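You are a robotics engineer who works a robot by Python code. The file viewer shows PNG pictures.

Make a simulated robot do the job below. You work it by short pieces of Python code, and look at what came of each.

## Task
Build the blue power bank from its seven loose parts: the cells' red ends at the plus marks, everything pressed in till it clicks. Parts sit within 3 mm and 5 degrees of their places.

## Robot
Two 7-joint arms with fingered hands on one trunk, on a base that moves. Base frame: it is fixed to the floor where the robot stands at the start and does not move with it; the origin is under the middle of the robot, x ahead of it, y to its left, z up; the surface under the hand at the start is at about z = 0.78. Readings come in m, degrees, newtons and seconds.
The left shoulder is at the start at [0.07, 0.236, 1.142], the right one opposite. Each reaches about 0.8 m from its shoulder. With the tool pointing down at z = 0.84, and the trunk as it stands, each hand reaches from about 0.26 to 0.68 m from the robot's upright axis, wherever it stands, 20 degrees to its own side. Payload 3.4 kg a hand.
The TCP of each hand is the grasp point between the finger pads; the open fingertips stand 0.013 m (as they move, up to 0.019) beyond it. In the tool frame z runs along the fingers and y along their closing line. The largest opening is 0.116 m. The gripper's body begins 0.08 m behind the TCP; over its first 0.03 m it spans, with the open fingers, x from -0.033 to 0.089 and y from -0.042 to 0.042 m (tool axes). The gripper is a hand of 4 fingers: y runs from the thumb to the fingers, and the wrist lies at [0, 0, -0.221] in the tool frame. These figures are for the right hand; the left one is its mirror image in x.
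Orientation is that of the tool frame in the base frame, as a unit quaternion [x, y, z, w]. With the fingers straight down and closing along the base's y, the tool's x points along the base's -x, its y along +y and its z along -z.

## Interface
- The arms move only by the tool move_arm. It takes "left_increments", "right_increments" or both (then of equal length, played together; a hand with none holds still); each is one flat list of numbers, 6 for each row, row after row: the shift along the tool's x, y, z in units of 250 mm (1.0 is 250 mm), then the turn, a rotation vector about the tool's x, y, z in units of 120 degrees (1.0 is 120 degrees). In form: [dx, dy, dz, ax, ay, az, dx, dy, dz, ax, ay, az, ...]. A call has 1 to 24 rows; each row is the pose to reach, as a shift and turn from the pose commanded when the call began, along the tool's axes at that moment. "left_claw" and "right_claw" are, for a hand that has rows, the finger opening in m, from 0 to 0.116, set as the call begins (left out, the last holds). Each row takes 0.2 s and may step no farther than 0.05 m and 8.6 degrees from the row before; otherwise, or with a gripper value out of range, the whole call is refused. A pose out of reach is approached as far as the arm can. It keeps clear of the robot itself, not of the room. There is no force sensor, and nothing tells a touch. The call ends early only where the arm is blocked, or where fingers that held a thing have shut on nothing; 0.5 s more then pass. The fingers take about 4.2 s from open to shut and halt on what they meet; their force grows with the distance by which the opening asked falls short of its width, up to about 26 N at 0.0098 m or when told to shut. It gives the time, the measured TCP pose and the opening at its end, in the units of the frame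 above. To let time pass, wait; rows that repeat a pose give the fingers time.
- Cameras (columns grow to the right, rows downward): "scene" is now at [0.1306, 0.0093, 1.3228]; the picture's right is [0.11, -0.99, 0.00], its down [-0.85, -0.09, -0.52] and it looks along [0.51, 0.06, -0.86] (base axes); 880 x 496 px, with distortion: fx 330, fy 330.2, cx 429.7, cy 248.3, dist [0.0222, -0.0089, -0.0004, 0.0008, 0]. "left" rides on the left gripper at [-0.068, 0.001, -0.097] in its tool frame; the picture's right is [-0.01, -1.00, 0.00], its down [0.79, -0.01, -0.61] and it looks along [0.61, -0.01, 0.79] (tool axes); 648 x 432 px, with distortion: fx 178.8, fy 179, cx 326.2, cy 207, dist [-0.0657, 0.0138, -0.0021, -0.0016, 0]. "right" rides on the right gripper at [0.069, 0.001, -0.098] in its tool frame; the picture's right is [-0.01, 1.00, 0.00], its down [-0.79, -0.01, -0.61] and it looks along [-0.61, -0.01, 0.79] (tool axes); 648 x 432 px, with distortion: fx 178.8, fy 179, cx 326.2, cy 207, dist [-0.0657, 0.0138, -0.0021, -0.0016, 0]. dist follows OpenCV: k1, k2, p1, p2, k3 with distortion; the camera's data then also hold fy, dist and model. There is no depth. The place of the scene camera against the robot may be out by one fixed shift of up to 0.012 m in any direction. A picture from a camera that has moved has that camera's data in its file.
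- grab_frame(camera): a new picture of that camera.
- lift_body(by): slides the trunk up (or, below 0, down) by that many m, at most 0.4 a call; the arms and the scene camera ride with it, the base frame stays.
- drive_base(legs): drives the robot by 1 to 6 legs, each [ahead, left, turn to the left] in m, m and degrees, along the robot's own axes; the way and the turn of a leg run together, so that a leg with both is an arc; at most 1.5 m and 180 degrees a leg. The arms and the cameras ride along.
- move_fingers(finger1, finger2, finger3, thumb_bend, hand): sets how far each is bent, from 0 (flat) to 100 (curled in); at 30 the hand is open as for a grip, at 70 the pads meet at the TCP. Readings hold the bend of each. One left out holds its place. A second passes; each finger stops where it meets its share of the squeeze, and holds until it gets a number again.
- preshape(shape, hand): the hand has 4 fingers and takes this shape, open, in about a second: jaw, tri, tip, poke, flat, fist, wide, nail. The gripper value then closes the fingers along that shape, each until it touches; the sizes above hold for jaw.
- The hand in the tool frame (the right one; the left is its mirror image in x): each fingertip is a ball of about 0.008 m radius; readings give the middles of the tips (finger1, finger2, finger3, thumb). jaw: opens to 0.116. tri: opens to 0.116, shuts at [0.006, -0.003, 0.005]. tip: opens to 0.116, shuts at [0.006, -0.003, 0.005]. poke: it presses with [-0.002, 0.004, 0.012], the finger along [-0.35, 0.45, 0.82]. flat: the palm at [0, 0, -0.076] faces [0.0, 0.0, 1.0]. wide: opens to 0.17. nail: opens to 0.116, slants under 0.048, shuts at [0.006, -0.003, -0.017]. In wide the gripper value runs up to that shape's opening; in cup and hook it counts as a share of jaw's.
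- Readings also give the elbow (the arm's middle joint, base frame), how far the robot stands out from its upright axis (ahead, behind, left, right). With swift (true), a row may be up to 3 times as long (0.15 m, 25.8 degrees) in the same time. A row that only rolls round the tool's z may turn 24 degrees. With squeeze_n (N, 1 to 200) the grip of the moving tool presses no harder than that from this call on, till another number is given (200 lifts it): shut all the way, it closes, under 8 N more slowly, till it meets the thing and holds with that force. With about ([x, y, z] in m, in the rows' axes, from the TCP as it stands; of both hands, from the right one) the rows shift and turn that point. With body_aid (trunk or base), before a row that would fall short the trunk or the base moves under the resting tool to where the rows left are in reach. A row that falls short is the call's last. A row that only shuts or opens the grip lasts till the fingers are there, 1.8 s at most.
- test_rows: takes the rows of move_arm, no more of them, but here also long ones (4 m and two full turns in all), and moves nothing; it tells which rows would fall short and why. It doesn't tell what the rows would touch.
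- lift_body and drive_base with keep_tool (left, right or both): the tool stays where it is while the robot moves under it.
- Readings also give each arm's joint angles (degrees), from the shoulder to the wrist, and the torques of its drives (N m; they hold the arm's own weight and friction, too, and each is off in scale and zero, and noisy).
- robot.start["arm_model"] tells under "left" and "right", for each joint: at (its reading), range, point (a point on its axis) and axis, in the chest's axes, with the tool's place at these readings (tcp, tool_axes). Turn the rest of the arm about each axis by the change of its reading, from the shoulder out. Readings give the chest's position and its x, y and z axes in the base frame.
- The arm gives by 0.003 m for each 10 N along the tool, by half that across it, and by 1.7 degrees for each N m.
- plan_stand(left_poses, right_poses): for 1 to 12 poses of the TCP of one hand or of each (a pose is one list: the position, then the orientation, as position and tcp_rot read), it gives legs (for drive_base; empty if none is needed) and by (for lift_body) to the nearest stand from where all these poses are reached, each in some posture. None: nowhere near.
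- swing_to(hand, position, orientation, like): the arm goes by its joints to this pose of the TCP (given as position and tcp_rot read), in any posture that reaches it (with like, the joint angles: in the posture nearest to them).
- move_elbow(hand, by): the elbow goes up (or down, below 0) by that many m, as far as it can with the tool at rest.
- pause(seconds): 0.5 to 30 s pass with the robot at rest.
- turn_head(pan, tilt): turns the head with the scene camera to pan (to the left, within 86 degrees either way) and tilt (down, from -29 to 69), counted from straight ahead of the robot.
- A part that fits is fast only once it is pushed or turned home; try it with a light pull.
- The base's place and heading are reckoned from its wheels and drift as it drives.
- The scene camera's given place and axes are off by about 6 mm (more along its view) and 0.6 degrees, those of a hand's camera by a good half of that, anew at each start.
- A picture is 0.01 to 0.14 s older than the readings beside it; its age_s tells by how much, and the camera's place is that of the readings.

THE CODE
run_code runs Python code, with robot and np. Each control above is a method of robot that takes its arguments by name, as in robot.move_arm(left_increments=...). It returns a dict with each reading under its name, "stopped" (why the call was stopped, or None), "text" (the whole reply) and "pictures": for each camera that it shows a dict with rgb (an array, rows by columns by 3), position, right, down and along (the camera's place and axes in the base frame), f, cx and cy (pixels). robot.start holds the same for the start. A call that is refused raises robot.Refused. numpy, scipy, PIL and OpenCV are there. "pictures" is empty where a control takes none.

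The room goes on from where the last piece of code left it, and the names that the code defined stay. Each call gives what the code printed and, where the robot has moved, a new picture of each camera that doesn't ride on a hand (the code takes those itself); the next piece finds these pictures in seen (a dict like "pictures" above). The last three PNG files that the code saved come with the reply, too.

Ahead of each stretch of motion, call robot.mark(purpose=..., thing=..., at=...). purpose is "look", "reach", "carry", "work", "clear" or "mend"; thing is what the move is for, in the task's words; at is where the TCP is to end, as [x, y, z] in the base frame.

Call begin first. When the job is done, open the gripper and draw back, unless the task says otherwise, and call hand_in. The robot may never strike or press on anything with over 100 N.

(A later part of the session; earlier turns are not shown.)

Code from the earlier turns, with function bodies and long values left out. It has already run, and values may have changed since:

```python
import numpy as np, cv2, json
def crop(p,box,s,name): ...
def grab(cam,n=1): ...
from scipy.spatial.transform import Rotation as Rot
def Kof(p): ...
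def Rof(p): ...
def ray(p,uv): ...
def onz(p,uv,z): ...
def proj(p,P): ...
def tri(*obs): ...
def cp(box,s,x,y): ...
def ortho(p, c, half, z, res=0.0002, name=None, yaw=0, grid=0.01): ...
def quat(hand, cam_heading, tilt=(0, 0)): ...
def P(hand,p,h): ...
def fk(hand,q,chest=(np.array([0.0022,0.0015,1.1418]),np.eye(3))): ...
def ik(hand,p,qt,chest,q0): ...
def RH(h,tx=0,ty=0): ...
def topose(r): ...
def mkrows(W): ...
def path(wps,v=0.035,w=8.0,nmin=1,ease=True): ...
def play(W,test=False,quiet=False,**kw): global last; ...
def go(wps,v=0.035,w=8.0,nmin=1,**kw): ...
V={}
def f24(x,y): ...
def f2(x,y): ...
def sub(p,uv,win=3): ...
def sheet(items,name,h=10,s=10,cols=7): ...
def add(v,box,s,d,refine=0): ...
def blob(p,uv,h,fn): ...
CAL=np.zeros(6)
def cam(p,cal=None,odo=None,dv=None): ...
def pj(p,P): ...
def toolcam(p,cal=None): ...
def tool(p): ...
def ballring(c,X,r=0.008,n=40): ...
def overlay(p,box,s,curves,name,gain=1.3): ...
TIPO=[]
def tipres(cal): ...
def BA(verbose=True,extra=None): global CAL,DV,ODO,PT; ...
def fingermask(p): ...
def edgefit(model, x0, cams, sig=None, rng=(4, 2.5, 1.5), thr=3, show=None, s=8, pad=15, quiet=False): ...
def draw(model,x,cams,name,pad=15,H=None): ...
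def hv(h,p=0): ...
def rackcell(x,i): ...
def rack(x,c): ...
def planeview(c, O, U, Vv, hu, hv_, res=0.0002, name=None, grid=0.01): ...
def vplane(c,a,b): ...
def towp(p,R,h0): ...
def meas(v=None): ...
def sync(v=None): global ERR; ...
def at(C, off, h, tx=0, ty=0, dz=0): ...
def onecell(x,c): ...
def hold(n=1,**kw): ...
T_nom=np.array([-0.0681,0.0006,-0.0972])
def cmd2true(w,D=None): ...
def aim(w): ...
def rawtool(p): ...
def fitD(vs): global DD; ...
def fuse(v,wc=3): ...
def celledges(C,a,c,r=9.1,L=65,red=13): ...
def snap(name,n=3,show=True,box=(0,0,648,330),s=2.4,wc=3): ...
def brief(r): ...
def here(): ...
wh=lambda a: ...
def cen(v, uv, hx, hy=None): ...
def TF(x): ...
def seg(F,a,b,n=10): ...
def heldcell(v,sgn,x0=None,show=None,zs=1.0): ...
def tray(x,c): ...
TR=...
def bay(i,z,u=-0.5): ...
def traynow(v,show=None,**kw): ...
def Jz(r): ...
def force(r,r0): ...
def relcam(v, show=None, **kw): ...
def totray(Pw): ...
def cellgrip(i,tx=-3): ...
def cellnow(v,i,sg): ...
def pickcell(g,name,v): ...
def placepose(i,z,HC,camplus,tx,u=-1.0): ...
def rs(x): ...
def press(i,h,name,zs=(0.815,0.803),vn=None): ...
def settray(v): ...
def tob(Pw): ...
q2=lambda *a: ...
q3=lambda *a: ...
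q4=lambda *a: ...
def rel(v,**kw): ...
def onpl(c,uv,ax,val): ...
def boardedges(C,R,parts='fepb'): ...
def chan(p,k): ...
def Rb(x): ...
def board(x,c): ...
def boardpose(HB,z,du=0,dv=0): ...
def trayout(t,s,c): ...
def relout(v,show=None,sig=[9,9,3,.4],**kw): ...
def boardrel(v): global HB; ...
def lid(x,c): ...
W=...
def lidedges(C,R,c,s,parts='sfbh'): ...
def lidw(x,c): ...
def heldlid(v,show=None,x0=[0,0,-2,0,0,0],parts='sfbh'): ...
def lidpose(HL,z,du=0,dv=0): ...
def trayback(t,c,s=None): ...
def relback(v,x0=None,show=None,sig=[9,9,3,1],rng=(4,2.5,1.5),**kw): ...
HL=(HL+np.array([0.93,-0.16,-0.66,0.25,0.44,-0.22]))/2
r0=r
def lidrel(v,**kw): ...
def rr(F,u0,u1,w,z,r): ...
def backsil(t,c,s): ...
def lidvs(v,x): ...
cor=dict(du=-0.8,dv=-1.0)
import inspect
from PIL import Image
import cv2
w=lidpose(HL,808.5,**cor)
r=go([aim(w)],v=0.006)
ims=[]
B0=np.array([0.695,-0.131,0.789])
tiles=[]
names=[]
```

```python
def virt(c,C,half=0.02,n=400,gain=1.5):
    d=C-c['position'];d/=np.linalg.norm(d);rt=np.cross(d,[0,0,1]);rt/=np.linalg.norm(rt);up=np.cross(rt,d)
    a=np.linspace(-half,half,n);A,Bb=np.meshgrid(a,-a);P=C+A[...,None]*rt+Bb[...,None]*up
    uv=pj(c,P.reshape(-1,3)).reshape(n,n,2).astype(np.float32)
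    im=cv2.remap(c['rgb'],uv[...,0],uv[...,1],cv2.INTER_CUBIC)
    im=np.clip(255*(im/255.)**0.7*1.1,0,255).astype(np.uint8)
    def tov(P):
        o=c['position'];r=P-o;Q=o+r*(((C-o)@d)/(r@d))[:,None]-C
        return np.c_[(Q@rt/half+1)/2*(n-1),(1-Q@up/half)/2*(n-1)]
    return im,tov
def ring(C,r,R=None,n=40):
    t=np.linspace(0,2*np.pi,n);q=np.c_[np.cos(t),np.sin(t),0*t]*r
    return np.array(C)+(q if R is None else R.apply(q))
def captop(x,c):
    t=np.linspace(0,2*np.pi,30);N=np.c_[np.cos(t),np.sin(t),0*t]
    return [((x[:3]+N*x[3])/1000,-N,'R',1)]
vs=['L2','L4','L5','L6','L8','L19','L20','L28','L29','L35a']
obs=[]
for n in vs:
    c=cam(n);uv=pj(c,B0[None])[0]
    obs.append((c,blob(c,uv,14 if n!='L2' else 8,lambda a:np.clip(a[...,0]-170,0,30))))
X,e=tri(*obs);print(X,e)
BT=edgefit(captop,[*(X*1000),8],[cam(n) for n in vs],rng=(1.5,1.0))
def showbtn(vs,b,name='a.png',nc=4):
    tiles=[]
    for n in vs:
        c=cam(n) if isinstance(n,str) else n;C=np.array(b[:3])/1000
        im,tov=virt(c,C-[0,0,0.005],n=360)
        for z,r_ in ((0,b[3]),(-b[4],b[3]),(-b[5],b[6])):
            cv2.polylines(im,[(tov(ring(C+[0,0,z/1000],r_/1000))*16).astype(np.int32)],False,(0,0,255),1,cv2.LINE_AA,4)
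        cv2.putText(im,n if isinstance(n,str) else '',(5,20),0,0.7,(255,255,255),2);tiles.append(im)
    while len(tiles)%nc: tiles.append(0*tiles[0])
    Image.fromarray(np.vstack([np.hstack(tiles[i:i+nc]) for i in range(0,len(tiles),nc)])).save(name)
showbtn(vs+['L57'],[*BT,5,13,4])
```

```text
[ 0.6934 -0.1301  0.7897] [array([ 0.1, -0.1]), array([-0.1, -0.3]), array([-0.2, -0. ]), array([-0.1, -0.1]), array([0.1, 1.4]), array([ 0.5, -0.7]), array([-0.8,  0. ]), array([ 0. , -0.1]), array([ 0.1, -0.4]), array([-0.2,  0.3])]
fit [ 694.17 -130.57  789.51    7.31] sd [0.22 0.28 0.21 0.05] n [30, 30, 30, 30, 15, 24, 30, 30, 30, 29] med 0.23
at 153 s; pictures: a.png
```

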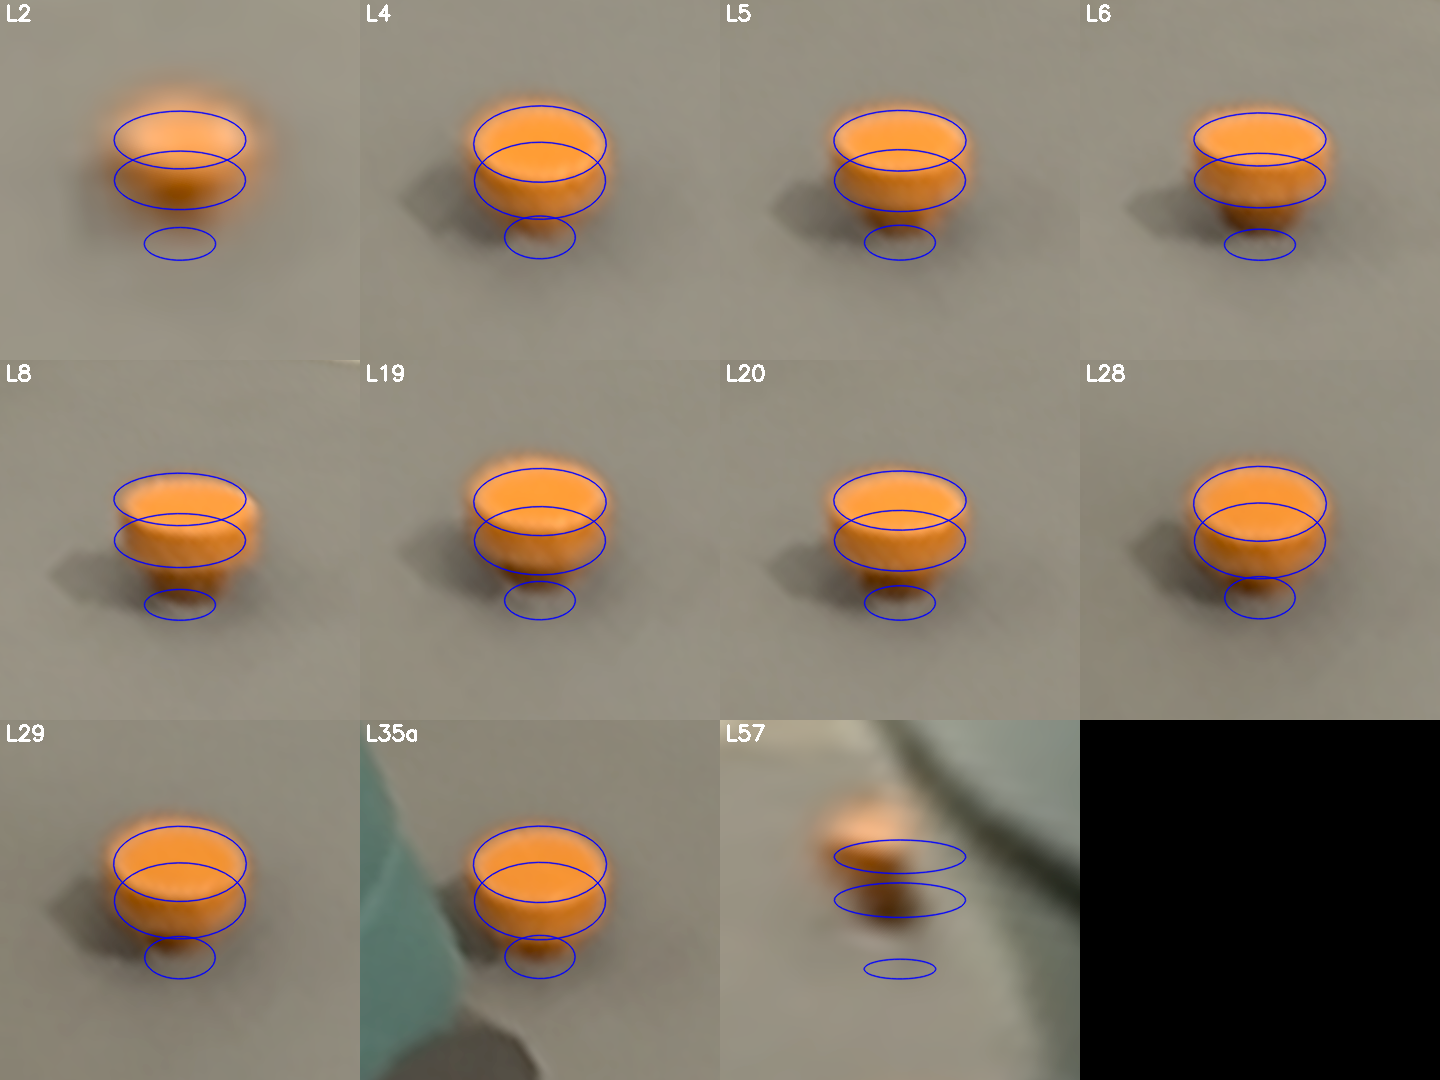

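```python
for n in V:
    if 'r' in V[n]: print(n,V[n]['r'].get('left_width'),V[n]['r'].get('left_bend'),np.round(V[n].get('cmd',[0]),3),V[n]['r'].get('left_fingertips')[0],V[n]['r'].get('left_fingertips')[3])
```

```text
6.0, 66.0, 63.0] [  0.631   0.095   0.822 187.309  -2.022   0.153] [-0.0194, 0.0148, 0.0027] [-0.0186, -0.0166, 0.0038]
L10 0.0197 [66.0, 66.0, 66.0, 63.0] [  0.556   0.336   0.85  125.009   0.125   0.09 ] [-0.0194, 0.0148, 0.0027] [-0.0186, -0.0166, 0.0038]
L11 0.0197 [66.0, 66.0, 66.0, 63.0] [ 0.531  0.383  0.825 73.509  0.149 -0.042] [-0.0194, 0.0148, 0.0027] [-0.0186, -0.0166, 0.0038]
L12 0.0201 [66.0, 65.0, 66.0, 63.0] [ 0.532  0.38   0.807 73.693  0.185 -0.101] [-0.0194, 0.0148, 0.0027] [-0.0192, -0.0148, 0.0031]
L13 0.02 [66.0, 65.0, 66.0, 63.0] [ 0.532  0.381  0.799 73.693  0.185 -0.101] [-0.0194, 0.0148, 0.0027] [-0.0192, -0.0148, 0.0031]
L14 0.0241 [64.0, 64.0, 65.0, 62.0] [ 0.532  0.381  0.799 73.693  0.185 -0.101] [-0.0188, 0.0175, 0.0028] [-0.0195, -0.0172, 0.0029]
L15 0.0 [71.0, 71.0, 71.0, 70.0] [ 0.533  0.382  0.82  72.993  0.184 -0.103] [-0.0184, 0.0063, 0.0046] [-0.0188, -0.0062, 0.0039]
L16 0.0 [71.0, 71.0, 71.0, 70.0] [ 0.533  0.382  0.805 72.993  0.184 -0.103] [-0.0193, 0.0049, 0.0054] [-0.019, -0.0064, 0.0042]
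L17 0.0 [71.0, 71.0, 71.0, 70.0] [ 0.533  0.382  0.801 72.993  0.184 -0.103] [-0.0193, 0.0049, 0.0054] [-0.019, -0.0064, 0.0042]
L18 0.0221 [63.0, 63.0, 62.0, 62.0] [  0.556   0.335   0.849 124.793   0.195   0.08 ] [-0.019, 0.0191, 0.0038] [-0.0199, -0.0191, 0.0043]
L19 0.0221 [63.0, 63.0, 62.0, 62.0] [  0.637   0.055   0.821 186.993  -2.98    0.21 ] [-0.019, 0.0191, 0.0038] [-0.0199, -0.0191, 0.0043]
L20 0.0158 [66.0, 66.0, 65.0, 64.0] [  0.637   0.055   0.8   186.993  -2.98    0.21 ] [-0.0191, 0.0142, 0.0038] [-0.0185, -0.0153, 0.004]
L21 0.0145 [66.0, 66.0, 65.0, 65.0] [  0.635   0.058   0.824 186.993  -2.98    0.21 ] [-0.0191, 0.0142, 0.0038] [-0.0185, -0.0153, 0.004]
L22 0.0145 [66.0, 66.0, 65.0, 65.0] [  0.512   0.387   0.814 252.793 -17.183   0.104] [-0.0191, 0.0142, 0.0038] [-0.0185, -0.0153, 0.004]
L23 0.0146 [65.0, 66.0, 66.0, 65.0] [  0.512   0.388   0.805 252.16  -17.182   0.106] [-0.0187, 0.0149, 0.005] [-0.0188, -0.0138, 0.0046]
L24 0.0226 [63.0, 64.0, 63.0, 62.0] [  0.512   0.388   0.805 252.16  -17.182   0.106] [-0.0189, 0.0181, 0.0041] [-0.0183, -0.0176, 0.0037]
L25 0.0 [70.0, 71.0, 71.0, 70.0] [  0.515   0.386   0.825 252.588  -0.183   0.105] [-0.0188, 0.0069, 0.0046] [-0.019, -0.0047, 0.0045]
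L26 0.0 [70.0, 71.0, 71.0, 70.0] [  0.515   0.387   0.815 252.399  -0.183   0.105] [-0.0191, 0.0083, 0.005] [-0.0189, -0.0049, 0.0042]
L27 0.0 [70.0, 71.0, 71.0, 70.0] [  0.515   0.387   0.802 252.399  -0.183   0.105] [-0.0192, 0.0073, 0.0051] [-0.0181, -0.0049, 0.0052]
L28 0.0 [70.0, 71.0, 71.0, 70.0] [  0.641   0.018   0.821 186.993  -2.98    0.21 ] [-0.0195, 0.0073, 0.0033] [-0.0181, -0.0055, 0.004]
L29 0.0163 [66.0, 66.0, 66.0, 64.0] [  0.639   0.021   0.824 186.993  -2.98    0.21 ] [-0.0194, 0.0153, 0.0039] [-0.019, -0.0146, 0.0043]
L30 0.0163 [66.0, 66.0, 66.0, 64.0] [  0.493   0.392   0.815 252.193 -17.182   0.106] [-0.0194, 0.0153, 0.0039] [-0.019, -0.0146, 0.0043]
L31 0.0147 [66.0, 66.0, 66.0, 65.0] [  0.494   0.392   0.807 252.567 -17.183   0.105] [-0.0196, 0.0145, 0.0032] [-0.0177, -0.015, 0.0044]
L32 0.0231 [62.0, 62.0, 63.0, 62.0] [  0.494   0.392   0.807 252.567 -17.183   0.105] [-0.019, 0.019, 0.005] [-0.0167, -0.0199, 0.0052]
L33 0.0 [71.0, 72.0, 71.0, 70.0] [  0.496   0.394   0.802 251.876  -0.182   0.107] [-0.0189, 0.0059, 0.004] [-0.0186, -0.0051, 0.005]
L34 0.024 [62.0, 62.0, 62.0, 62.0] [  0.646  -0.02    0.821 186.993   0.02    0.21 ] [-0.0194, 0.0195, 0.0051] [-0.0193, -0.0201, 0.0046]
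L35a 0.0161 [65.0, 65.0, 65.0, 65.0] [  0.645  -0.021   0.8   186.993   0.02    0.21 ] [-0.0193, 0.0152, 0.0046] [-0.019, -0.0149, 0.0037]
L35 0.0158 [66.0, 66.0, 65.0, 65.0] [  0.643  -0.018   0.824 186.993   0.02    0.21 ] [-0.0193, 0.0152, 0.0046] [-0.019, -0.0149, 0.0037]
L36 0.0158 [66.0, 66.0, 65.0, 65.0] [  0.561   0.373   0.816  71.367 -14.819  -0.108] [-0.0193, 0.0152, 0.0046] [-0.019, -0.0149, 0.0037]
L37 0.0158 [66.0, 66.0, 65.0, 65.0] [  0.559   0.372   0.809  71.702 -14.819  -0.107] [-0.0193, 0.0152, 0.0046] [-0.019, -0.0149, 0.0037]
L38 0.0236 [63.0, 63.0, 63.0, 62.0] [  0.559   0.372   0.809  71.702 -14.819  -0.107] [-0.0187, 0.019, 0.004] [-0.019, -0.0186, 0.0043]
L39 0.0 [71.0, 71.0, 71.0, 70.0] [ 0.558  0.372  0.802 72.276  0.182 -0.106] [-0.0195, 0.0062, 0.0041] [-0.0178, -0.0056, 0.0049]
L40 0.1156 [32.0, 32.0, 32.0, 19.0] [  0.568   0.325   0.849 121.793   0.199   0.07 ] [-0.0189, 0.0648, 0.0046] [-0.0185, -0.0663, 0.0044]
L41 0.015 [65.0, 65.0, 64.0, 65.0] [  0.602   0.201   0.832 189.643   0.01    0.21 ] [-0.0188, 0.0155, 0.0047] [-0.0184, -0.0164, 0.0043]
L42 0.0167 [65.0, 32.0, 31.0, 65.0] [  0.615   0.207   0.812 189.697   0.01    0.21 ] [-0.0188, 0.0155, 0.0047] [-0.0184, -0.0164, 0.0043]
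L43 0.0059 [67.0, 30.0, 30.0, 69.0] [  0.615   0.207   0.806 189.697   0.01    0.21 ] [-0.0186, 0.0126, 0.003] [-0.0179, -0.0096, 0.0043]
L44 0.0051 [67.0, 30.0, 30.0, 70.0] [  0.615   0.207   0.814 189.697   0.01    0.21 ] [-0.0186, 0.0126, 0.003] [-0.0173, -0.0074, 0.006]
L45 0.005 [67.0, 30.0, 30.0, 70.0] [  0.615   0.207   0.814 189.697   0.01    0.21 ] [-0.0186, 0.0126, 0.003] [-0.0173, -0.0074, 0.006]
L46 0.005 [67.0, 30.0, 30.0, 70.0] [  0.518   0.356   0.819 252.774   5.167  -1.371] [-0.0186, 0.0126, 0.003] [-0.0173, -0.0074, 0.006]
L47 0.005 [67.0, 30.0, 30.0, 70.0] [  0.517   0.358   0.813 252.658   5.293  -0.964] [-0.0186, 0.0126, 0.003] [-0.0173, -0.0074, 0.006]
L48 0.005 [67.0, 30.0, 30.0, 70.0] [  0.517   0.358   0.807 252.63    5.223  -0.967] [-0.0186, 0.0126, 0.003] [-0.0173, -0.0074, 0.006]
L49 0.005 [67.0, 30.0, 30.0, 70.0] [  0.517   0.358   0.801 252.63    5.223  -0.967] [-0.0186, 0.0126, 0.003] [-0.0173, -0.0074, 0.006]
L50_782 0.005 [68.0, 30.0, 30.0, 70.0] [  0.517   0.359   0.797 252.63    5.223  -0.967] [-0.0186, 0.0126, 0.003] [-0.0173, -0.0074, 0.006]
L50_779 0.005 [68.0, 30.0, 30.0, 70.0] [  0.517   0.359   0.794 252.63    5.223  -0.967] [-0.0186, 0.0126, 0.003] [-0.0173, -0.0074, 0.006]
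L51 0.005 [68.0, 30.0, 30.0, 70.0] [  0.517   0.359   0.791 252.63    5.223  -0.967] [-0.0186, 0.0126, 0.003] [-0.0173, -0.0074, 0.006]
L52 0.0052 [67.0, 30.0, 30.0, 70.0] [  0.517   0.359   0.804 252.63    5.223  -0.967] [-0.0186, 0.0126, 0.003] [-0.0173, -0.0074, 0.006]
L53 0.0143 [65.0, 30.0, 30.0, 66.0] [  0.515   0.345   0.849 247.793  -0.173   0.119] [-0.0196, 0.015, 0.0057] [-0.0186, -0.014, 0.0046]
L54 0.1159 [30.0, 30.0, 30.0, 22.0] [  0.362  -0.154   0.826 155.793   0.125   0.169] [-0.019, 0.0661, 0.0038] [-0.0184, -0.0661, 0.0043]
L55 0.0952 [38.0, 39.0, 38.0, 38.0] [  0.361  -0.154   0.792 155.993   0.125   0.17 ] [-0.0192, 0.0542, 0.0051] [-0.0176, -0.0543, 0.0045]
L56 0.0947 [38.0, 38.0, 38.0, 38.0] [  0.366  -0.151   0.827 154.993   0.128   0.167] [-0.0192, 0.0542, 0.0051] [-0.0183, -0.053, 0.0041]
L57 0.0947 [38.0, 38.0, 38.0, 38.0] [ 0.513  0.336  0.836 71.983  0.404  0.333] [-0.0192, 0.0542, 0.0051] [-0.0183, -0.053, 0.0041]
L58 0.0943 [38.0, 38.0, 38.0, 38.0] [ 0.523  0.369  0.81  71.879  0.307  0.261] [-0.0192, 0.0542, 0.0051] [-0.0183, -0.053, 0.0041]
L59 0.0943 [38.0, 38.0, 38.0, 38.0] [ 0.522  0.37   0.803 71.879  0.307  0.261] [-0.0192, 0.0542, 0.0051] [-0.0183, -0.053, 0.0041]
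L60_802 0.0935 [38.0, 39.0, 39.0, 39.0] [ 0.522  0.37   0.8   71.879  0.307  0.261] [-0.0192, 0.0542, 0.0051] [-0.0183, -0.0523, 0.0054]
L60_798 0.0934 [38.0, 38.0, 39.0, 39.0] [ 0.522  0.37   0.796 71.879  0.307  0.261] [-0.0192, 0.0542, 0.0051] [-0.0183, -0.0523, 0.0054]
L61 0.0936 [38.0, 39.0, 39.0, 39.0] [ 0.522  0.37   0.792 71.879  0.307  0.261] [-0.0192, 0.0542, 0.0051] [-0.0189, -0.0525, 0.005]
L62 0.0936 [38.0, 39.0, 39.0, 39.0] [ 0.522  0.37   0.792 71.879  0.307  0.261] [-0.0192, 0.0542, 0.0051] [-0.0189, -0.0525, 0.005]
L63 0.0935 [38.0, 39.0, 39.0, 39.0] [ 0.522  0.37   0.789 71.879  0.307  0.261] [-0.0192, 0.0542, 0.0051] [-0.0189, -0.0525, 0.005]
L64 0.0933 [38.0, 39.0, 39.0, 39.0] [ 0.522  0.37   0.806 71.879  0.307  0.261] [-0.0192, 0.0542, 0.0051] [-0.0189, -0.0525, 0.005]
at 153 s; pictures: none, as the robot has not moved
```

```python
tiles=[]
for n in ['L34','L42','L28','L53']:
    t=overlay(V[n],(246,120,406,270),4.5,[],None,gain=1.8);cv2.putText(t,n,(5,20),0,0.7,(255,255,255),2);tiles.append(t)
Image.fromarray(np.vstack([np.hstack(tiles[:2]),np.hstack(tiles[2:])])).save('a.png')
print(robot.start['arm_model']['left'])
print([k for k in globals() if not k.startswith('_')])
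```

```text
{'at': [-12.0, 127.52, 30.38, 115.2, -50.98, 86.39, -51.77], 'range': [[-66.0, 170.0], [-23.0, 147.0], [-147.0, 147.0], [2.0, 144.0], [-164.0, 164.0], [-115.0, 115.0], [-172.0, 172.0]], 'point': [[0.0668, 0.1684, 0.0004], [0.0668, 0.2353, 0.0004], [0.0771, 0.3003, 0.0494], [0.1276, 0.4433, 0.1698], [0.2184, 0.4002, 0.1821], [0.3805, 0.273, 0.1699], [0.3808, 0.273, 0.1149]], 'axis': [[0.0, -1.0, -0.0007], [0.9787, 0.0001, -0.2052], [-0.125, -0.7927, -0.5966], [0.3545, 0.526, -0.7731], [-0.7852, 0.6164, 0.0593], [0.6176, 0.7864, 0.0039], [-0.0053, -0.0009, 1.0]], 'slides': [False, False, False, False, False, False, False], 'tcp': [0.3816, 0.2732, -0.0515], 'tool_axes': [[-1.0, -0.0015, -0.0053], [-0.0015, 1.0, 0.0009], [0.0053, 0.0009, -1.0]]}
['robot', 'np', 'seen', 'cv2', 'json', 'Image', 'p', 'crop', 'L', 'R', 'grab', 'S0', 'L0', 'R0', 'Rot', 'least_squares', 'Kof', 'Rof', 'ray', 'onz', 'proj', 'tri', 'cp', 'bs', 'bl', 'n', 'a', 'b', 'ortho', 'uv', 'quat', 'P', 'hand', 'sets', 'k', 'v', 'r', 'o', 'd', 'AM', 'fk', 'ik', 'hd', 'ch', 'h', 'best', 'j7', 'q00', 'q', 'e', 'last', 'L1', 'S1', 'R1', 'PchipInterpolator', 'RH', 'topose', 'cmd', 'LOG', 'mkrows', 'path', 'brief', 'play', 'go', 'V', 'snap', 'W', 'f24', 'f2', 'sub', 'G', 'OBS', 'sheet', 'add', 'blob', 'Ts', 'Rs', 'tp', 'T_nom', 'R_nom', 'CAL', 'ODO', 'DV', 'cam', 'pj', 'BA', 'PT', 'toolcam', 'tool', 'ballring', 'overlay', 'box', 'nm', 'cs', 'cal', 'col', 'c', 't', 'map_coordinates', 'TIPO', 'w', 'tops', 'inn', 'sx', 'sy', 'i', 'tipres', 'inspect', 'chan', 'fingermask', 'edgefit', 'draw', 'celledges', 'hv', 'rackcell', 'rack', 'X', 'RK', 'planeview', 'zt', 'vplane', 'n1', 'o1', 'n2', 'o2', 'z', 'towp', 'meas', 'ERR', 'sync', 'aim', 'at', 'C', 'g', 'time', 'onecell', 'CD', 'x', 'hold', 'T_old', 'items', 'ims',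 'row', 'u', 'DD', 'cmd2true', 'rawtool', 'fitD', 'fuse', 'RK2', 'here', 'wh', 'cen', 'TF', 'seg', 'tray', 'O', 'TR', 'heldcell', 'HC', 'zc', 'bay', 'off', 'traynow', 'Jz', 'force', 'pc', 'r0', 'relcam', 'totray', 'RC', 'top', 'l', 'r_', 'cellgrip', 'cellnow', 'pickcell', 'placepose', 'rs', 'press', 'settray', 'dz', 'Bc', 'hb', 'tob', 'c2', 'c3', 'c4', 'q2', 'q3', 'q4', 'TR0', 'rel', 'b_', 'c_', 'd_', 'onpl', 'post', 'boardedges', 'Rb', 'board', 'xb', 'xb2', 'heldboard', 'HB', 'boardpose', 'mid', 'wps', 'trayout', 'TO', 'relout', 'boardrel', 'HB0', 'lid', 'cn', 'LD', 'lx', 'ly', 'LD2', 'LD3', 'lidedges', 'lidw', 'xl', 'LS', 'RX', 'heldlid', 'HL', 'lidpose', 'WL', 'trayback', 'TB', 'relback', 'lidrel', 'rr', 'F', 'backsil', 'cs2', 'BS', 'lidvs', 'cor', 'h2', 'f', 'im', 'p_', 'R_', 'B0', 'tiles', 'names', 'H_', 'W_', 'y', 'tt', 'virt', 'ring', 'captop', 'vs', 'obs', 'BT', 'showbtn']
at 153 s; pictures: a.png
```

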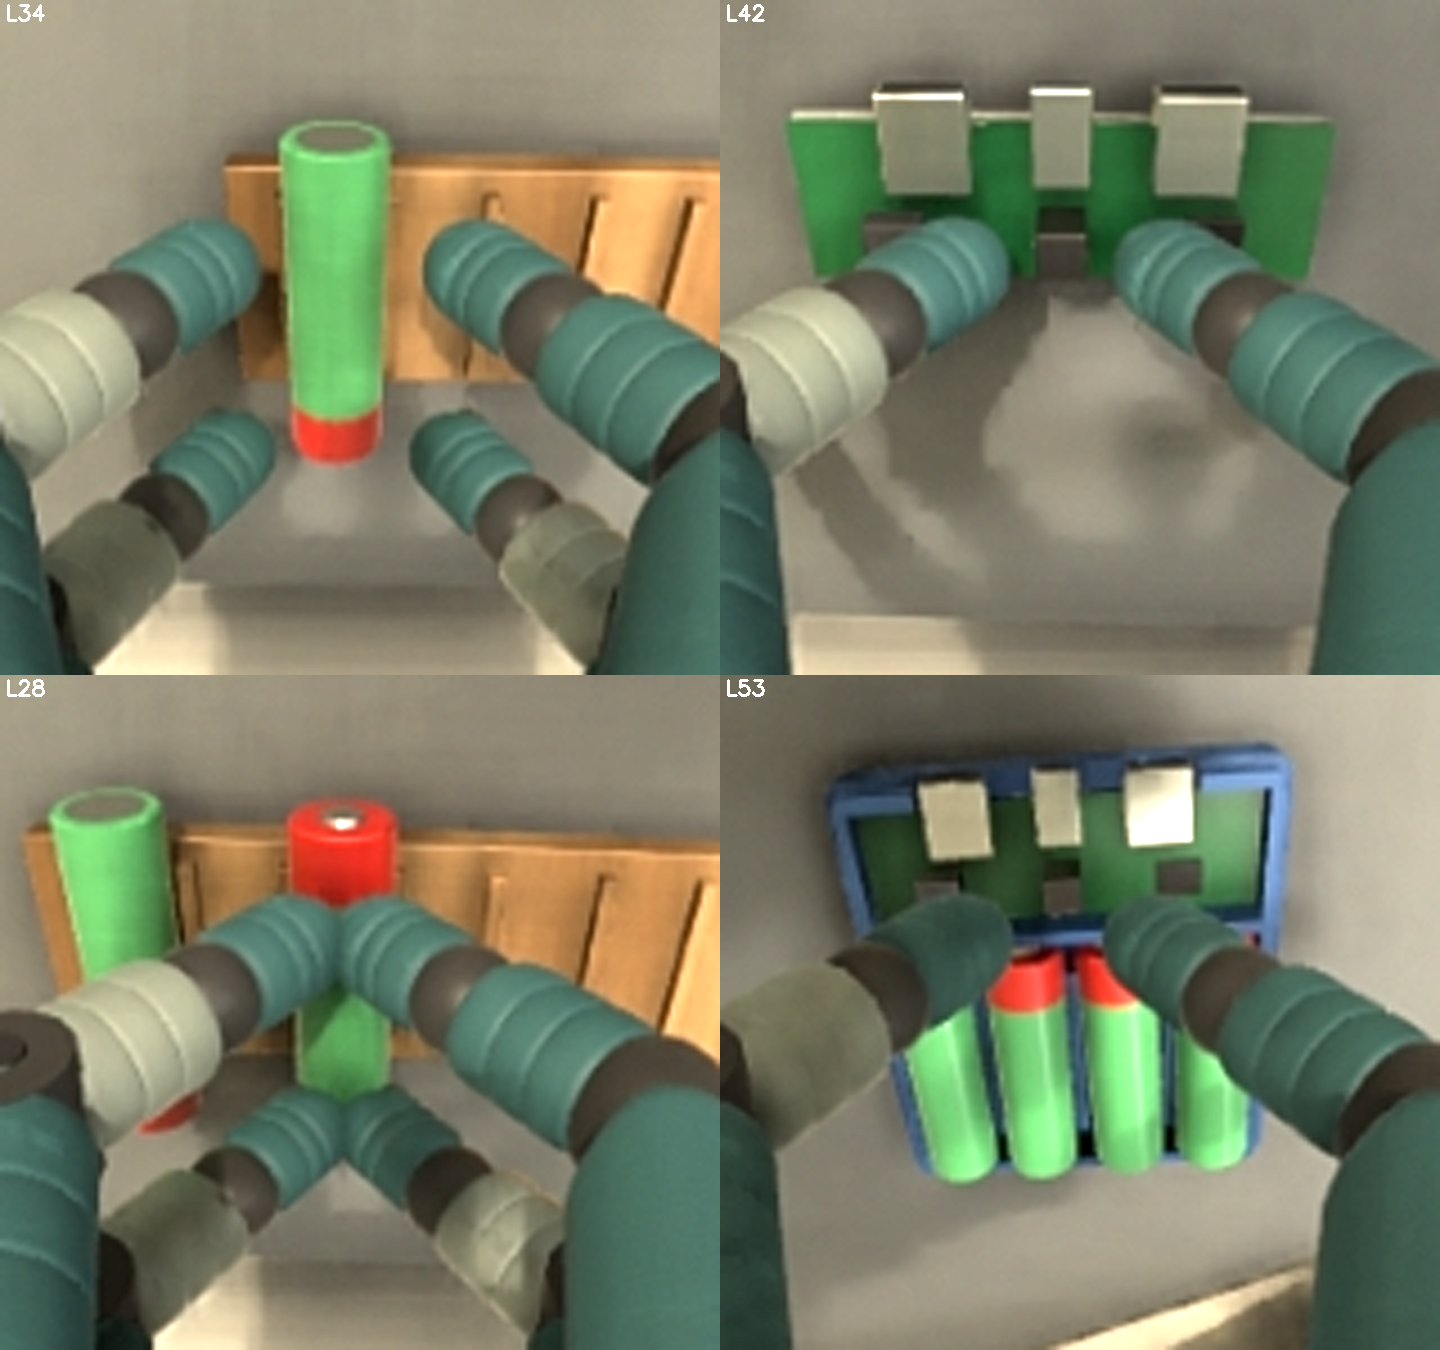

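```python
PN=np.array([-0.019,0,-0.017]);HBn=178;LEAN=20
Bp=BT[:3]/1000
w1=lidpose(HL,804.3,**cor)
wps=[w1,w1+[0,0,0.03,0,0,0],[0.535,0.33,0.855,85,0,3],[0.60,0.12,0.87,135,0,12],at(Bp,PN,HBn,0,LEAN,dz=0.035),at(Bp,PN,HBn,0,LEAN,dz=0.0)]
print(np.round(wps,3))
play(path([aim(w) for w in wps],v=0.045,w=8.4),test=True)
print(len(path([aim(w) for w in wps],v=0.045,w=8.4)))
Hc=TF(TR)[0]((46.7,0,803.9))
for h in (160,178,200,220):
    print(h,robot.test_rows(left_increments=mkrows([aim(w) for w in wps+[at(Bp,PN,HBn,0,LEAN,dz=0.04),at([0.6,0.12,0.86],PN,(h+HBn)/2,0,LEAN),at(Hc,PN,h,0,LEAN,dz=0.04),at(Hc,PN,h,0,LEAN,dz=0.005)]]))['text'])
def holew(x,c):
    t=np.linspace(0,2*np.pi,40);N=np.c_[np.cos(t),np.sin(t),0*t]
    return [((x[:3]+N*x[3])/1000,N,'B',1)]
for n in ['L59','L62','L63']:
    edgefit(holew,[*(Hc*1000),4.5],[cam(n)],sig=[9,9,0.01,3],show='a.png')
```

```text
[[  0.519   0.37    0.804  72.087   0.125   0.368]
 [  0.519   0.37    0.834  72.087   0.125   0.368]
 [  0.535   0.33    0.855  85.      0.      3.   ]
 [  0.6     0.12    0.87  135.      0.     12.   ]
 [  0.718  -0.131   0.815 178.      0.     20.   ]
 [  0.718  -0.131   0.78  178.      0.     20.   ]]
every row is in reach
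left fingertips at the last pose, as now bent (base frame): [[0.699, -0.185, 0.769], [0.735, -0.187, 0.782], [0.739, -0.08, 0.781], [0.703, -0.08, 0.769]]
18
160 every row is in reach
left fingertips at the last pose, as now bent (base frame): [[0.499, 0.284, 0.788], [0.532, 0.272, 0.801], [0.569, 0.372, 0.8], [0.535, 0.384, 0.788]]
178 every row is in reach
left fingertips at the last pose, as now bent (base frame): [[0.516, 0.283, 0.788], [0.552, 0.282, 0.801], [0.556, 0.389, 0.8], [0.52, 0.389, 0.788]]
200 every row is in reach
left fingertips at the last pose, as now bent (base frame): [[0.536, 0.289, 0.788], [0.569, 0.302, 0.801], [0.533, 0.402, 0.8], [0.5, 0.389, 0.788]]
220 every row is in reach
left fingertips at the last pose, as now bent (base frame): [[0.551, 0.301, 0.788], [0.578, 0.324, 0.801], [0.51, 0.406, 0.8], [0.483, 0.382, 0.788]]
fit [509.44 337.49 803.9    4.84] sd [0.09 0.12 0.01 0.07] n [40] med 0.1
fit [509.81 338.86 803.9    4.74] sd [0.09 0.11 0.01 0.07] n [40] med 0.05
fit [509.8  338.83 803.9    4.73] sd [0.09 0.1  0.01 0.07] n [40] med 0.08
at 153 s; pictures: scene, a.png
```

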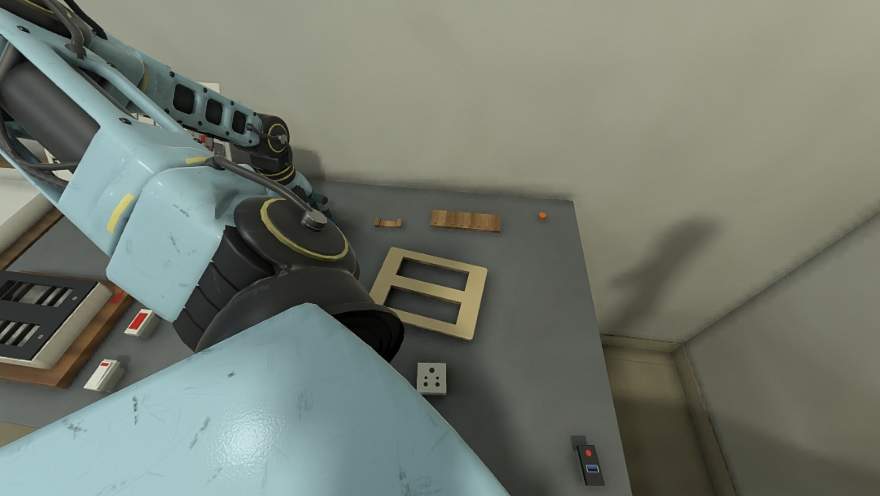

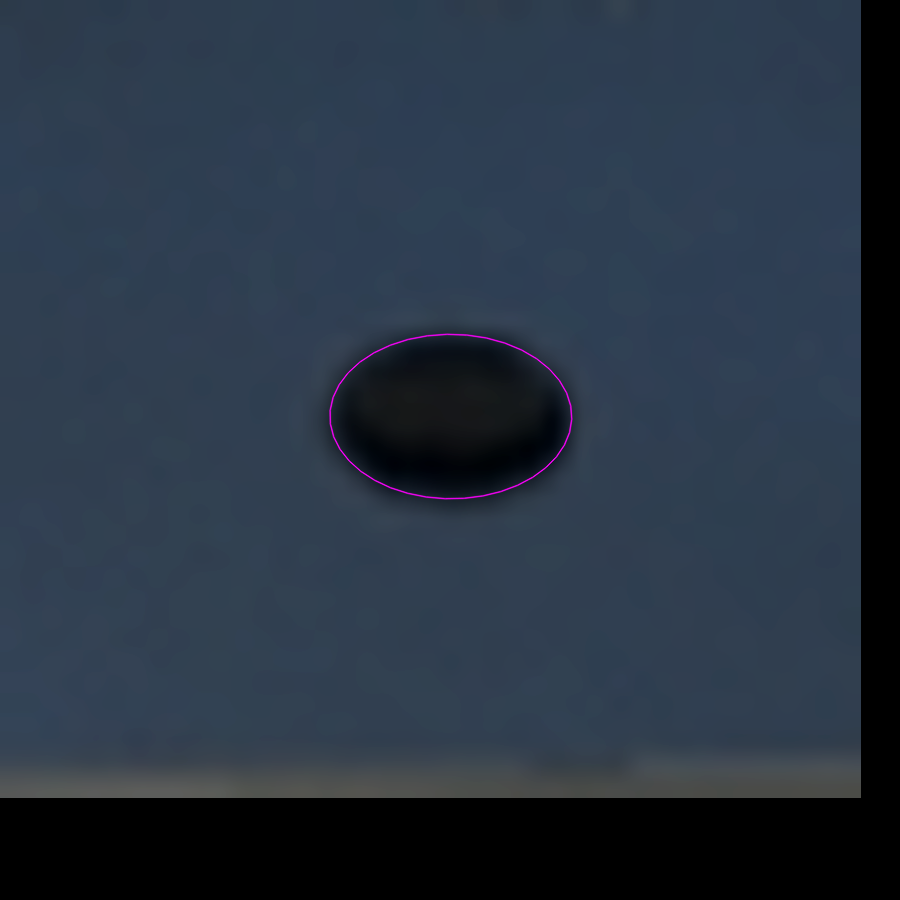

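```python
robot.mark(purpose='carry',thing='lid',at=list(map(float,w1[:3])))
r=go([aim(w1)],v=0.003,nmin=2);print(force(r,r0))
snap('L65',show=False)
wa=np.array([0.522,0.358,0.85,76,0,1.])
robot.mark(purpose='clear',thing='lid',at=list(map(float,wa[:3])))
last=robot.preshape(shape='nail',hand='left');print(last['text'][:520])
snap('L66')
```

```text
t 153.9 None [0.5195, 0.3707, 0.803] err [ 0.1  0.2 -0.6  0.1  0.2 -0.2] w 0.0933 j7 -14.0 tq [-2.8, 13.19, 5.04, -1.7, -0.15, 0.0, 0.02]
0.6
L65 aim [ 0.5194  0.3705  0.8036 72.0866  0.1253  0.3683] cam [ 0.8 -0.6  0.   0.1  0.1 -0.1] read [ 0.1  0.2 -0.6  0.1  0.2 -0.2]
time_s: 154.8
left_position: [0.5197, 0.3706, 0.803]
left_tcp_rot: [-0.589, 0.808, -0.003, 0.0]
left_width: 0.1147
left_shape: nail
left_bend: [32.0, 32.0, 31.0, 30.0]
left_fingertips: [[-0.019, 0.0638, 0.0045], [0.0196, 0.0639, 0.0055], [0.0189, -0.0631, 0.0052], [-0.0191, -0.0641, 0.005]]
left_joint angles: [43.3, 127.5, -98.0, 101.9, -63.1, 41.6, -14.0]
left_joint torques: [-2.04, 12.61, 4.21, -1.31, -0.1, -0.07, 0.02]
left_elbow: [0.3055, 0.3598, 1.2467]
right_position: [0.3241, -0.4681, 1.0437]
right_tcp_rot: 
L66 aim [ 0.5194  0.3705  0.8036 72.0866  0.1253  0.3683] cam [ 1.  -0.8 -0.   0.1  0.1 -0.1] read [ 0.3  0.1 -0.6  0.1  0.2 -0.2]
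at 155 s; pictures: scene, l.png
```

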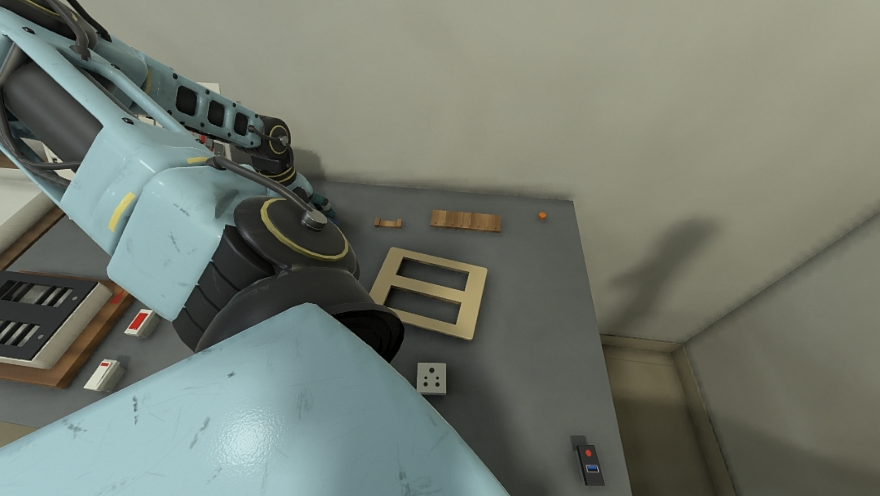

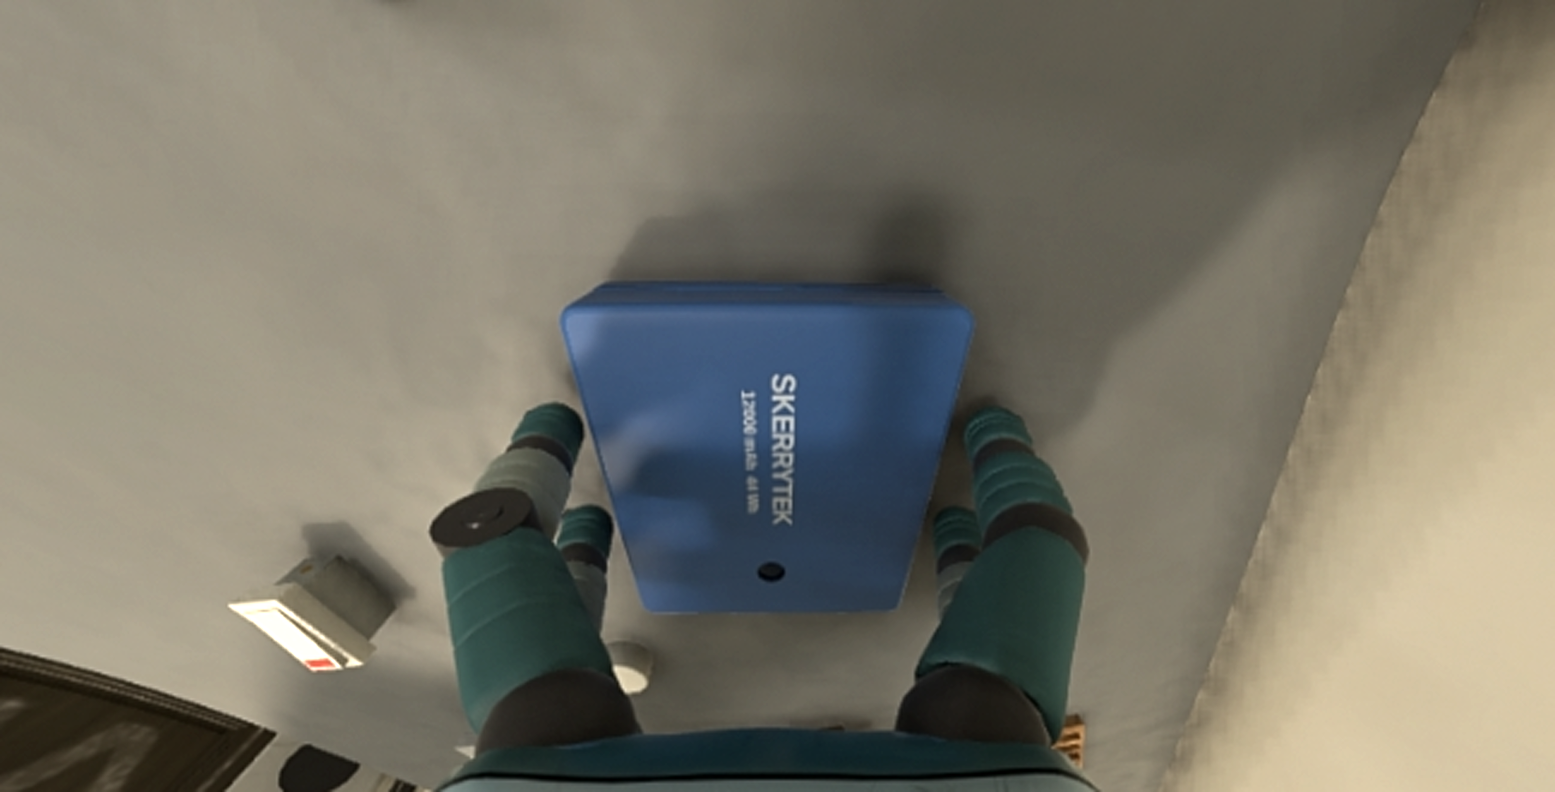

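```python
LW=edgefit(lidw,[*(TF(TR)[0]((14.82,0,803.9))*1000),TR[2]],[dict(cam('L66'),lparts='sfh')])
HO=edgefit(holew,[*(Hc[:2]*1000),LW[2],4.5],[cam('L66')],sig=[9,9,0.01,3])
wb=at(Bp+[-0.003,0.008,0],PN,HBn,0,LEAN,dz=0.04)
robot.mark(purpose='reach',thing='button',at=list(map(float,at(Bp,PN,HBn,0,LEAN)[:3])))
W=path([aim(w) for w in [w1+[0,0,0.03,0,0,0],[0.535,0.33,0.855,84,0,3],[0.61,0.12,0.865,130,0,12],wb]],v=0.035,w=7.0)
print(len(W),np.round(W[:4],3))
play(W[:2])
r=play(W[2:],left_claw=0.026,squeeze_n=200)
print(r['text'][:600])
snap('L67')
```

```text
Traceback (most recent call last):
  File "code90", line 1, in <module>
    LW=edgefit(lidw,[*(TF(TR)[0]((14.82,0,803.9))*1000),TR[2]],[dict(cam('L66'),lparts='sfh')])
  File "code16", line 59, in edgefit
    r=least_squares(f,x,loss='cauchy',f_scale=1.0 if g<3 else 2.5,x_scale='jac');x=r.x
  File "code16", line 58, in f
    return np.concatenate([(((pj(c,np.vstack([e[0] for e in model(x,c)]))-T)*N).sum(1)[ok])/0.4 for c,(T,N,ok) in zip(cams,data)]+[(x-x00)/sig/5]*25)
                              ~~~~~~~~~~~~~~~~~~~~~~~~~~~~~~~~~~~~~~~~~~~^~
ValueError: operands could not be broadcast together with shapes (100,2) (80,2)
at 155 s; pictures: none, as the robot has not moved
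```

```python
h2=heldlid('L66',x0=HL,parts='sfh');p_,R_=tool('L66');LT=(p_+R_.apply(h2[:3]/1000))*1000;print('lid top',LT)
HO=edgefit(holew,[*(Hc[:2]*1000),LT[2],4.5],[cam('L66')],sig=[9,9,0.01,3])
wb=at(Bp+[-0.003,0.008,0],PN,HBn,0,LEAN,dz=0.04)
robot.mark(purpose='reach',thing='button',at=list(map(float,at(Bp,PN,HBn,0,LEAN)[:3])))
W=path([aim(w) for w in [w1+[0,0,0.03,0,0,0],[0.535,0.33,0.855,84,0,3],[0.61,0.12,0.865,130,0,12],wb]],v=0.035,w=7.0)
print(len(W),np.round(W[:4],3))
play(W[:2])
r=play(W[2:],left_claw=0.026,squeeze_n=200)
print(r['text'][:600])
snap('L67')
```

```text
fit [ 1.36  0.58 -0.03  0.23  0.19 -0.35] sd [0.28 0.11 0.12 0.07 0.15 0.27] n [80] med 0.11
lid top [518.7175 369.209  803.5404]
fit [509.3  339.09 803.54   4.75] sd [0.09 0.11 0.01 0.07] n [40] med 0.1
19 [[ 0.522  0.37   0.819 71.879  0.307  0.261]
 [ 0.527  0.359  0.845 75.442  0.264  1.075]
 [ 0.535  0.336  0.853 82.085  0.205  2.565]
 [ 0.545  0.31   0.856 88.743  0.198  3.986]]
t 155.8 None [0.5235, 0.3592, 0.8455] err [-0.5  0.4 -0.9 -0.  -0.1 -0.2] w 0.1157 j7 -10.5 tq [-1.63, 13.71, 5.15, -1.61, 0.05, 0.03, -0.06]
t 159.8 None [0.7144, -0.1236, 0.8193] err [-0.4 -0.2 -0.7  0.1  0.1 -0.2] w 0.0253 j7 143.9 tq [18.57, 5.63, 5.16, 2.09, -0.4, -0.22, -0.03]
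time_s: 159.8
left_position: [0.7144, -0.1236, 0.8193]
left_tcp_rot: [0.985, -0.016, 0.172, 0.002]
left_width: 0.0253
left_shape: nail
left_bend: [66.0, 66.0, 66.0, 48.0]
left_fingertips: [[-0.0187, 0.0207, -0.0162], [0.0189, 0.0209, -0.0167], [0.0189, -0.022, -0.017], [-0.0184, -0.0201, -0.017]]
left_joint angles: [44.4, 39.9, -33.8, 72.9, -145.1, 87.0, 143.9]
left_joint torques: [18.57, 5.63, 5.16, 2.09, -0.4, -0.22, -0.03]
left_elbow: [0.4528, 0.1241, 0.9982]
right_position: [0.3237, -0.4684, 1.0438]
right_tcp_rot: [0.374, 0.927, 0.0, -0.002]
right_width: 0.116
right_shape: jaw
right_bend: 
L67 aim [  0.7148  -0.1234   0.82   178.      -0.      20.    ] cam [ 0.4  0.   0.1 -0.   0.1 -0.1] read [-0.4 -0.2 -0.7  0.1  0.1 -0.2]
at 160 s; pictures: scene, l.png
```

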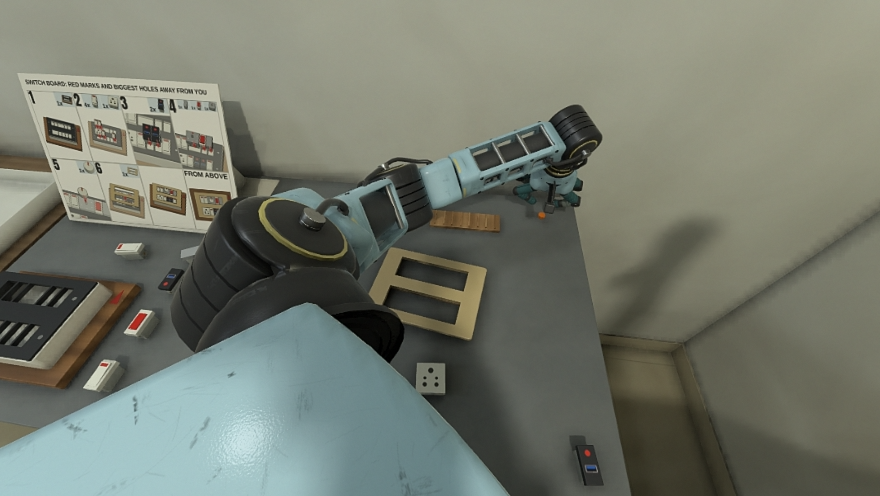

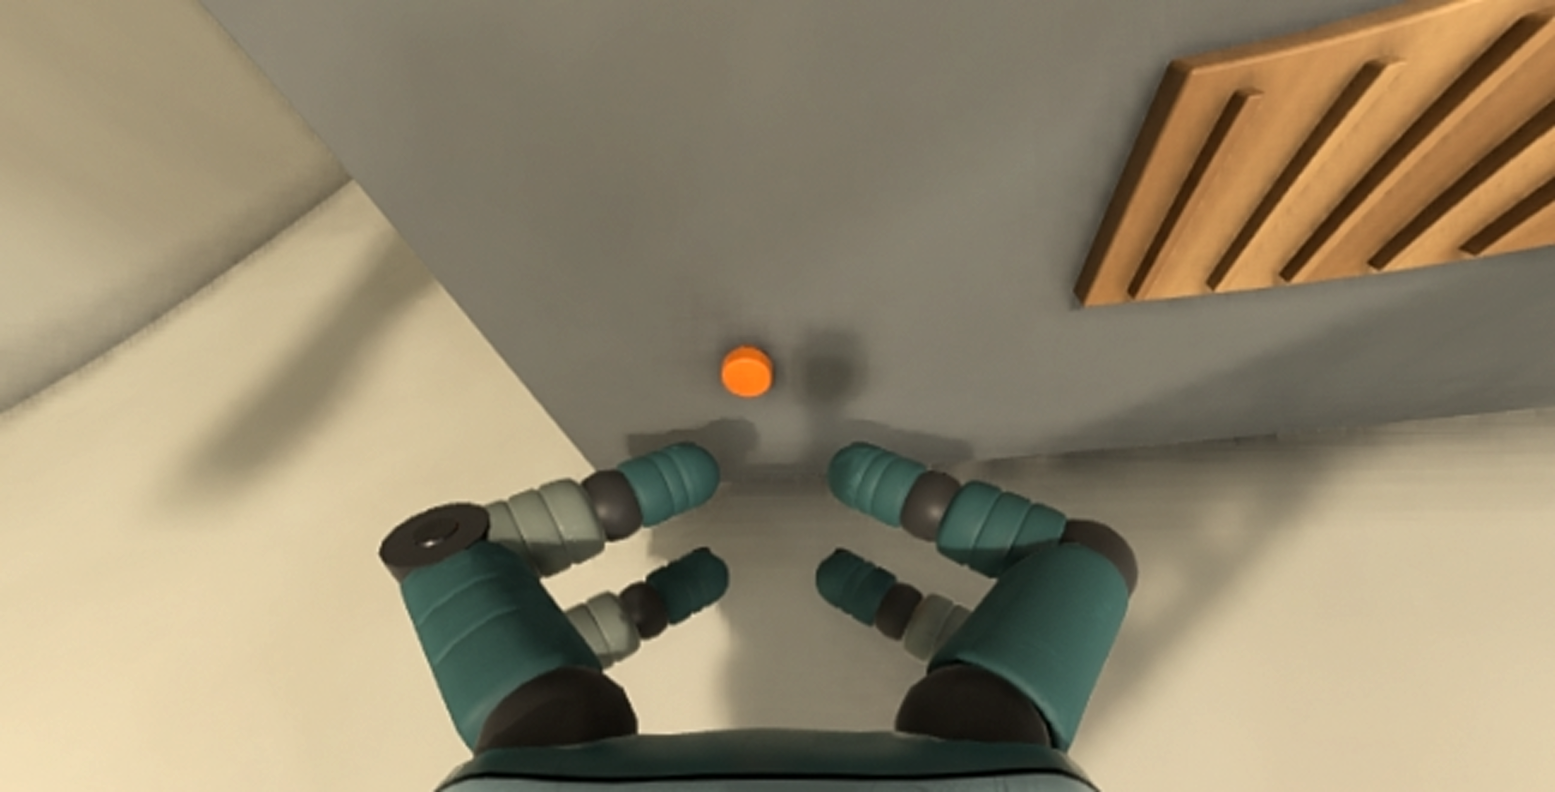

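```python
def btnedges(C,R,c,r,t,parts='fnb',stem=None):
    # C top centre (m), R rotation (z up along the button's axis)
    o=R.inv().apply(c['position']-C);a0=np.arctan2(o[1],o[0]);E=[]
    def arc(a,b,n): 
        t_=a0+np.radians(np.linspace(a,b,n));return np.c_[np.cos(t_),np.sin(t_),0*t_]
    sp=c.get('sp',85)
    if 'f' in parts: N=arc(180-sp,180+sp,24);E.append((C+R.apply(N*r)/1000,R.apply(-N),'R',1))
    if 'b' in parts: N=arc(-sp,sp,24);E.append((C+R.apply(N*r+[0,0,-t])/1000,R.apply(-N),'R',1))
    if 'n' in parts: N=arc(-min(sp,60),min(sp,60),16);E.append((C+R.apply(N*r)/1000,R.apply(-N),'l',1))
    if stem is not None: N=arc(-40,40,10);E.append((C+R.apply(N*stem[0]+[0,0,-stem[1]])/1000,R.apply(-N),'o',1))
    return E
I3=Rot.identity()
def btnw(x,c): return btnedges(x[:3]/1000,I3,c,x[3],x[4])
B1=edgefit(btnw,[*BT[:3],7.5,5],[cam(n) for n in ['L67','L4','L28','L29','L35a','L2']],rng=(2.5,1.5,1.0))
B2=edgefit(btnw,[*BT[:3],7.5,5],[cam('L67')],rng=(2.5,1.5,1.0),sig=[9,9,.01,1,1],show='a.png')
overlay(V['L67'],(246,130,406,280),6,[],'l.png',gain=1.5)
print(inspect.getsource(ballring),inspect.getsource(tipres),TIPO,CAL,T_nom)
```

```text
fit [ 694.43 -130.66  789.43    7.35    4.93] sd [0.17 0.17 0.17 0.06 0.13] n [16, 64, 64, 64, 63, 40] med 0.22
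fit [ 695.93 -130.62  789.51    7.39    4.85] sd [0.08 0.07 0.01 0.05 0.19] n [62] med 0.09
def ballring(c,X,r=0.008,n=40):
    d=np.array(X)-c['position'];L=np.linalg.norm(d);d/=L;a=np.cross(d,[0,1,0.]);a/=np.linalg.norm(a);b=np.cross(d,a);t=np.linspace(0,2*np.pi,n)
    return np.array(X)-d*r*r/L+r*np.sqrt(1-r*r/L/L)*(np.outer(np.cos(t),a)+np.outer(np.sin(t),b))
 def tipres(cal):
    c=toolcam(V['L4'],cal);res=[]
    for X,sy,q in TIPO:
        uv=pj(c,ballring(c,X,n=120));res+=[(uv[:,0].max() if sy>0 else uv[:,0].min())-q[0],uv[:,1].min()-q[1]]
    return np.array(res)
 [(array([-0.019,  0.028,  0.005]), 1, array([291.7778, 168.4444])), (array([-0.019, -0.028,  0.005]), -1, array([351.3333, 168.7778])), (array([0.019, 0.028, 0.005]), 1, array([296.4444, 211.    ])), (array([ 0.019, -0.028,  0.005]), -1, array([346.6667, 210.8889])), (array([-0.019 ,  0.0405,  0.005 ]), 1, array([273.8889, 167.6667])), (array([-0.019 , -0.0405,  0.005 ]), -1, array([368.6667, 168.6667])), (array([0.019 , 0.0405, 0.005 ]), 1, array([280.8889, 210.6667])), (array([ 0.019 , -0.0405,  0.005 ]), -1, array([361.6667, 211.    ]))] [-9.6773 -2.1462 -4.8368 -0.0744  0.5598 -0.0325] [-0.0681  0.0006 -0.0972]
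at 160 s; pictures: a.png, l.png
```

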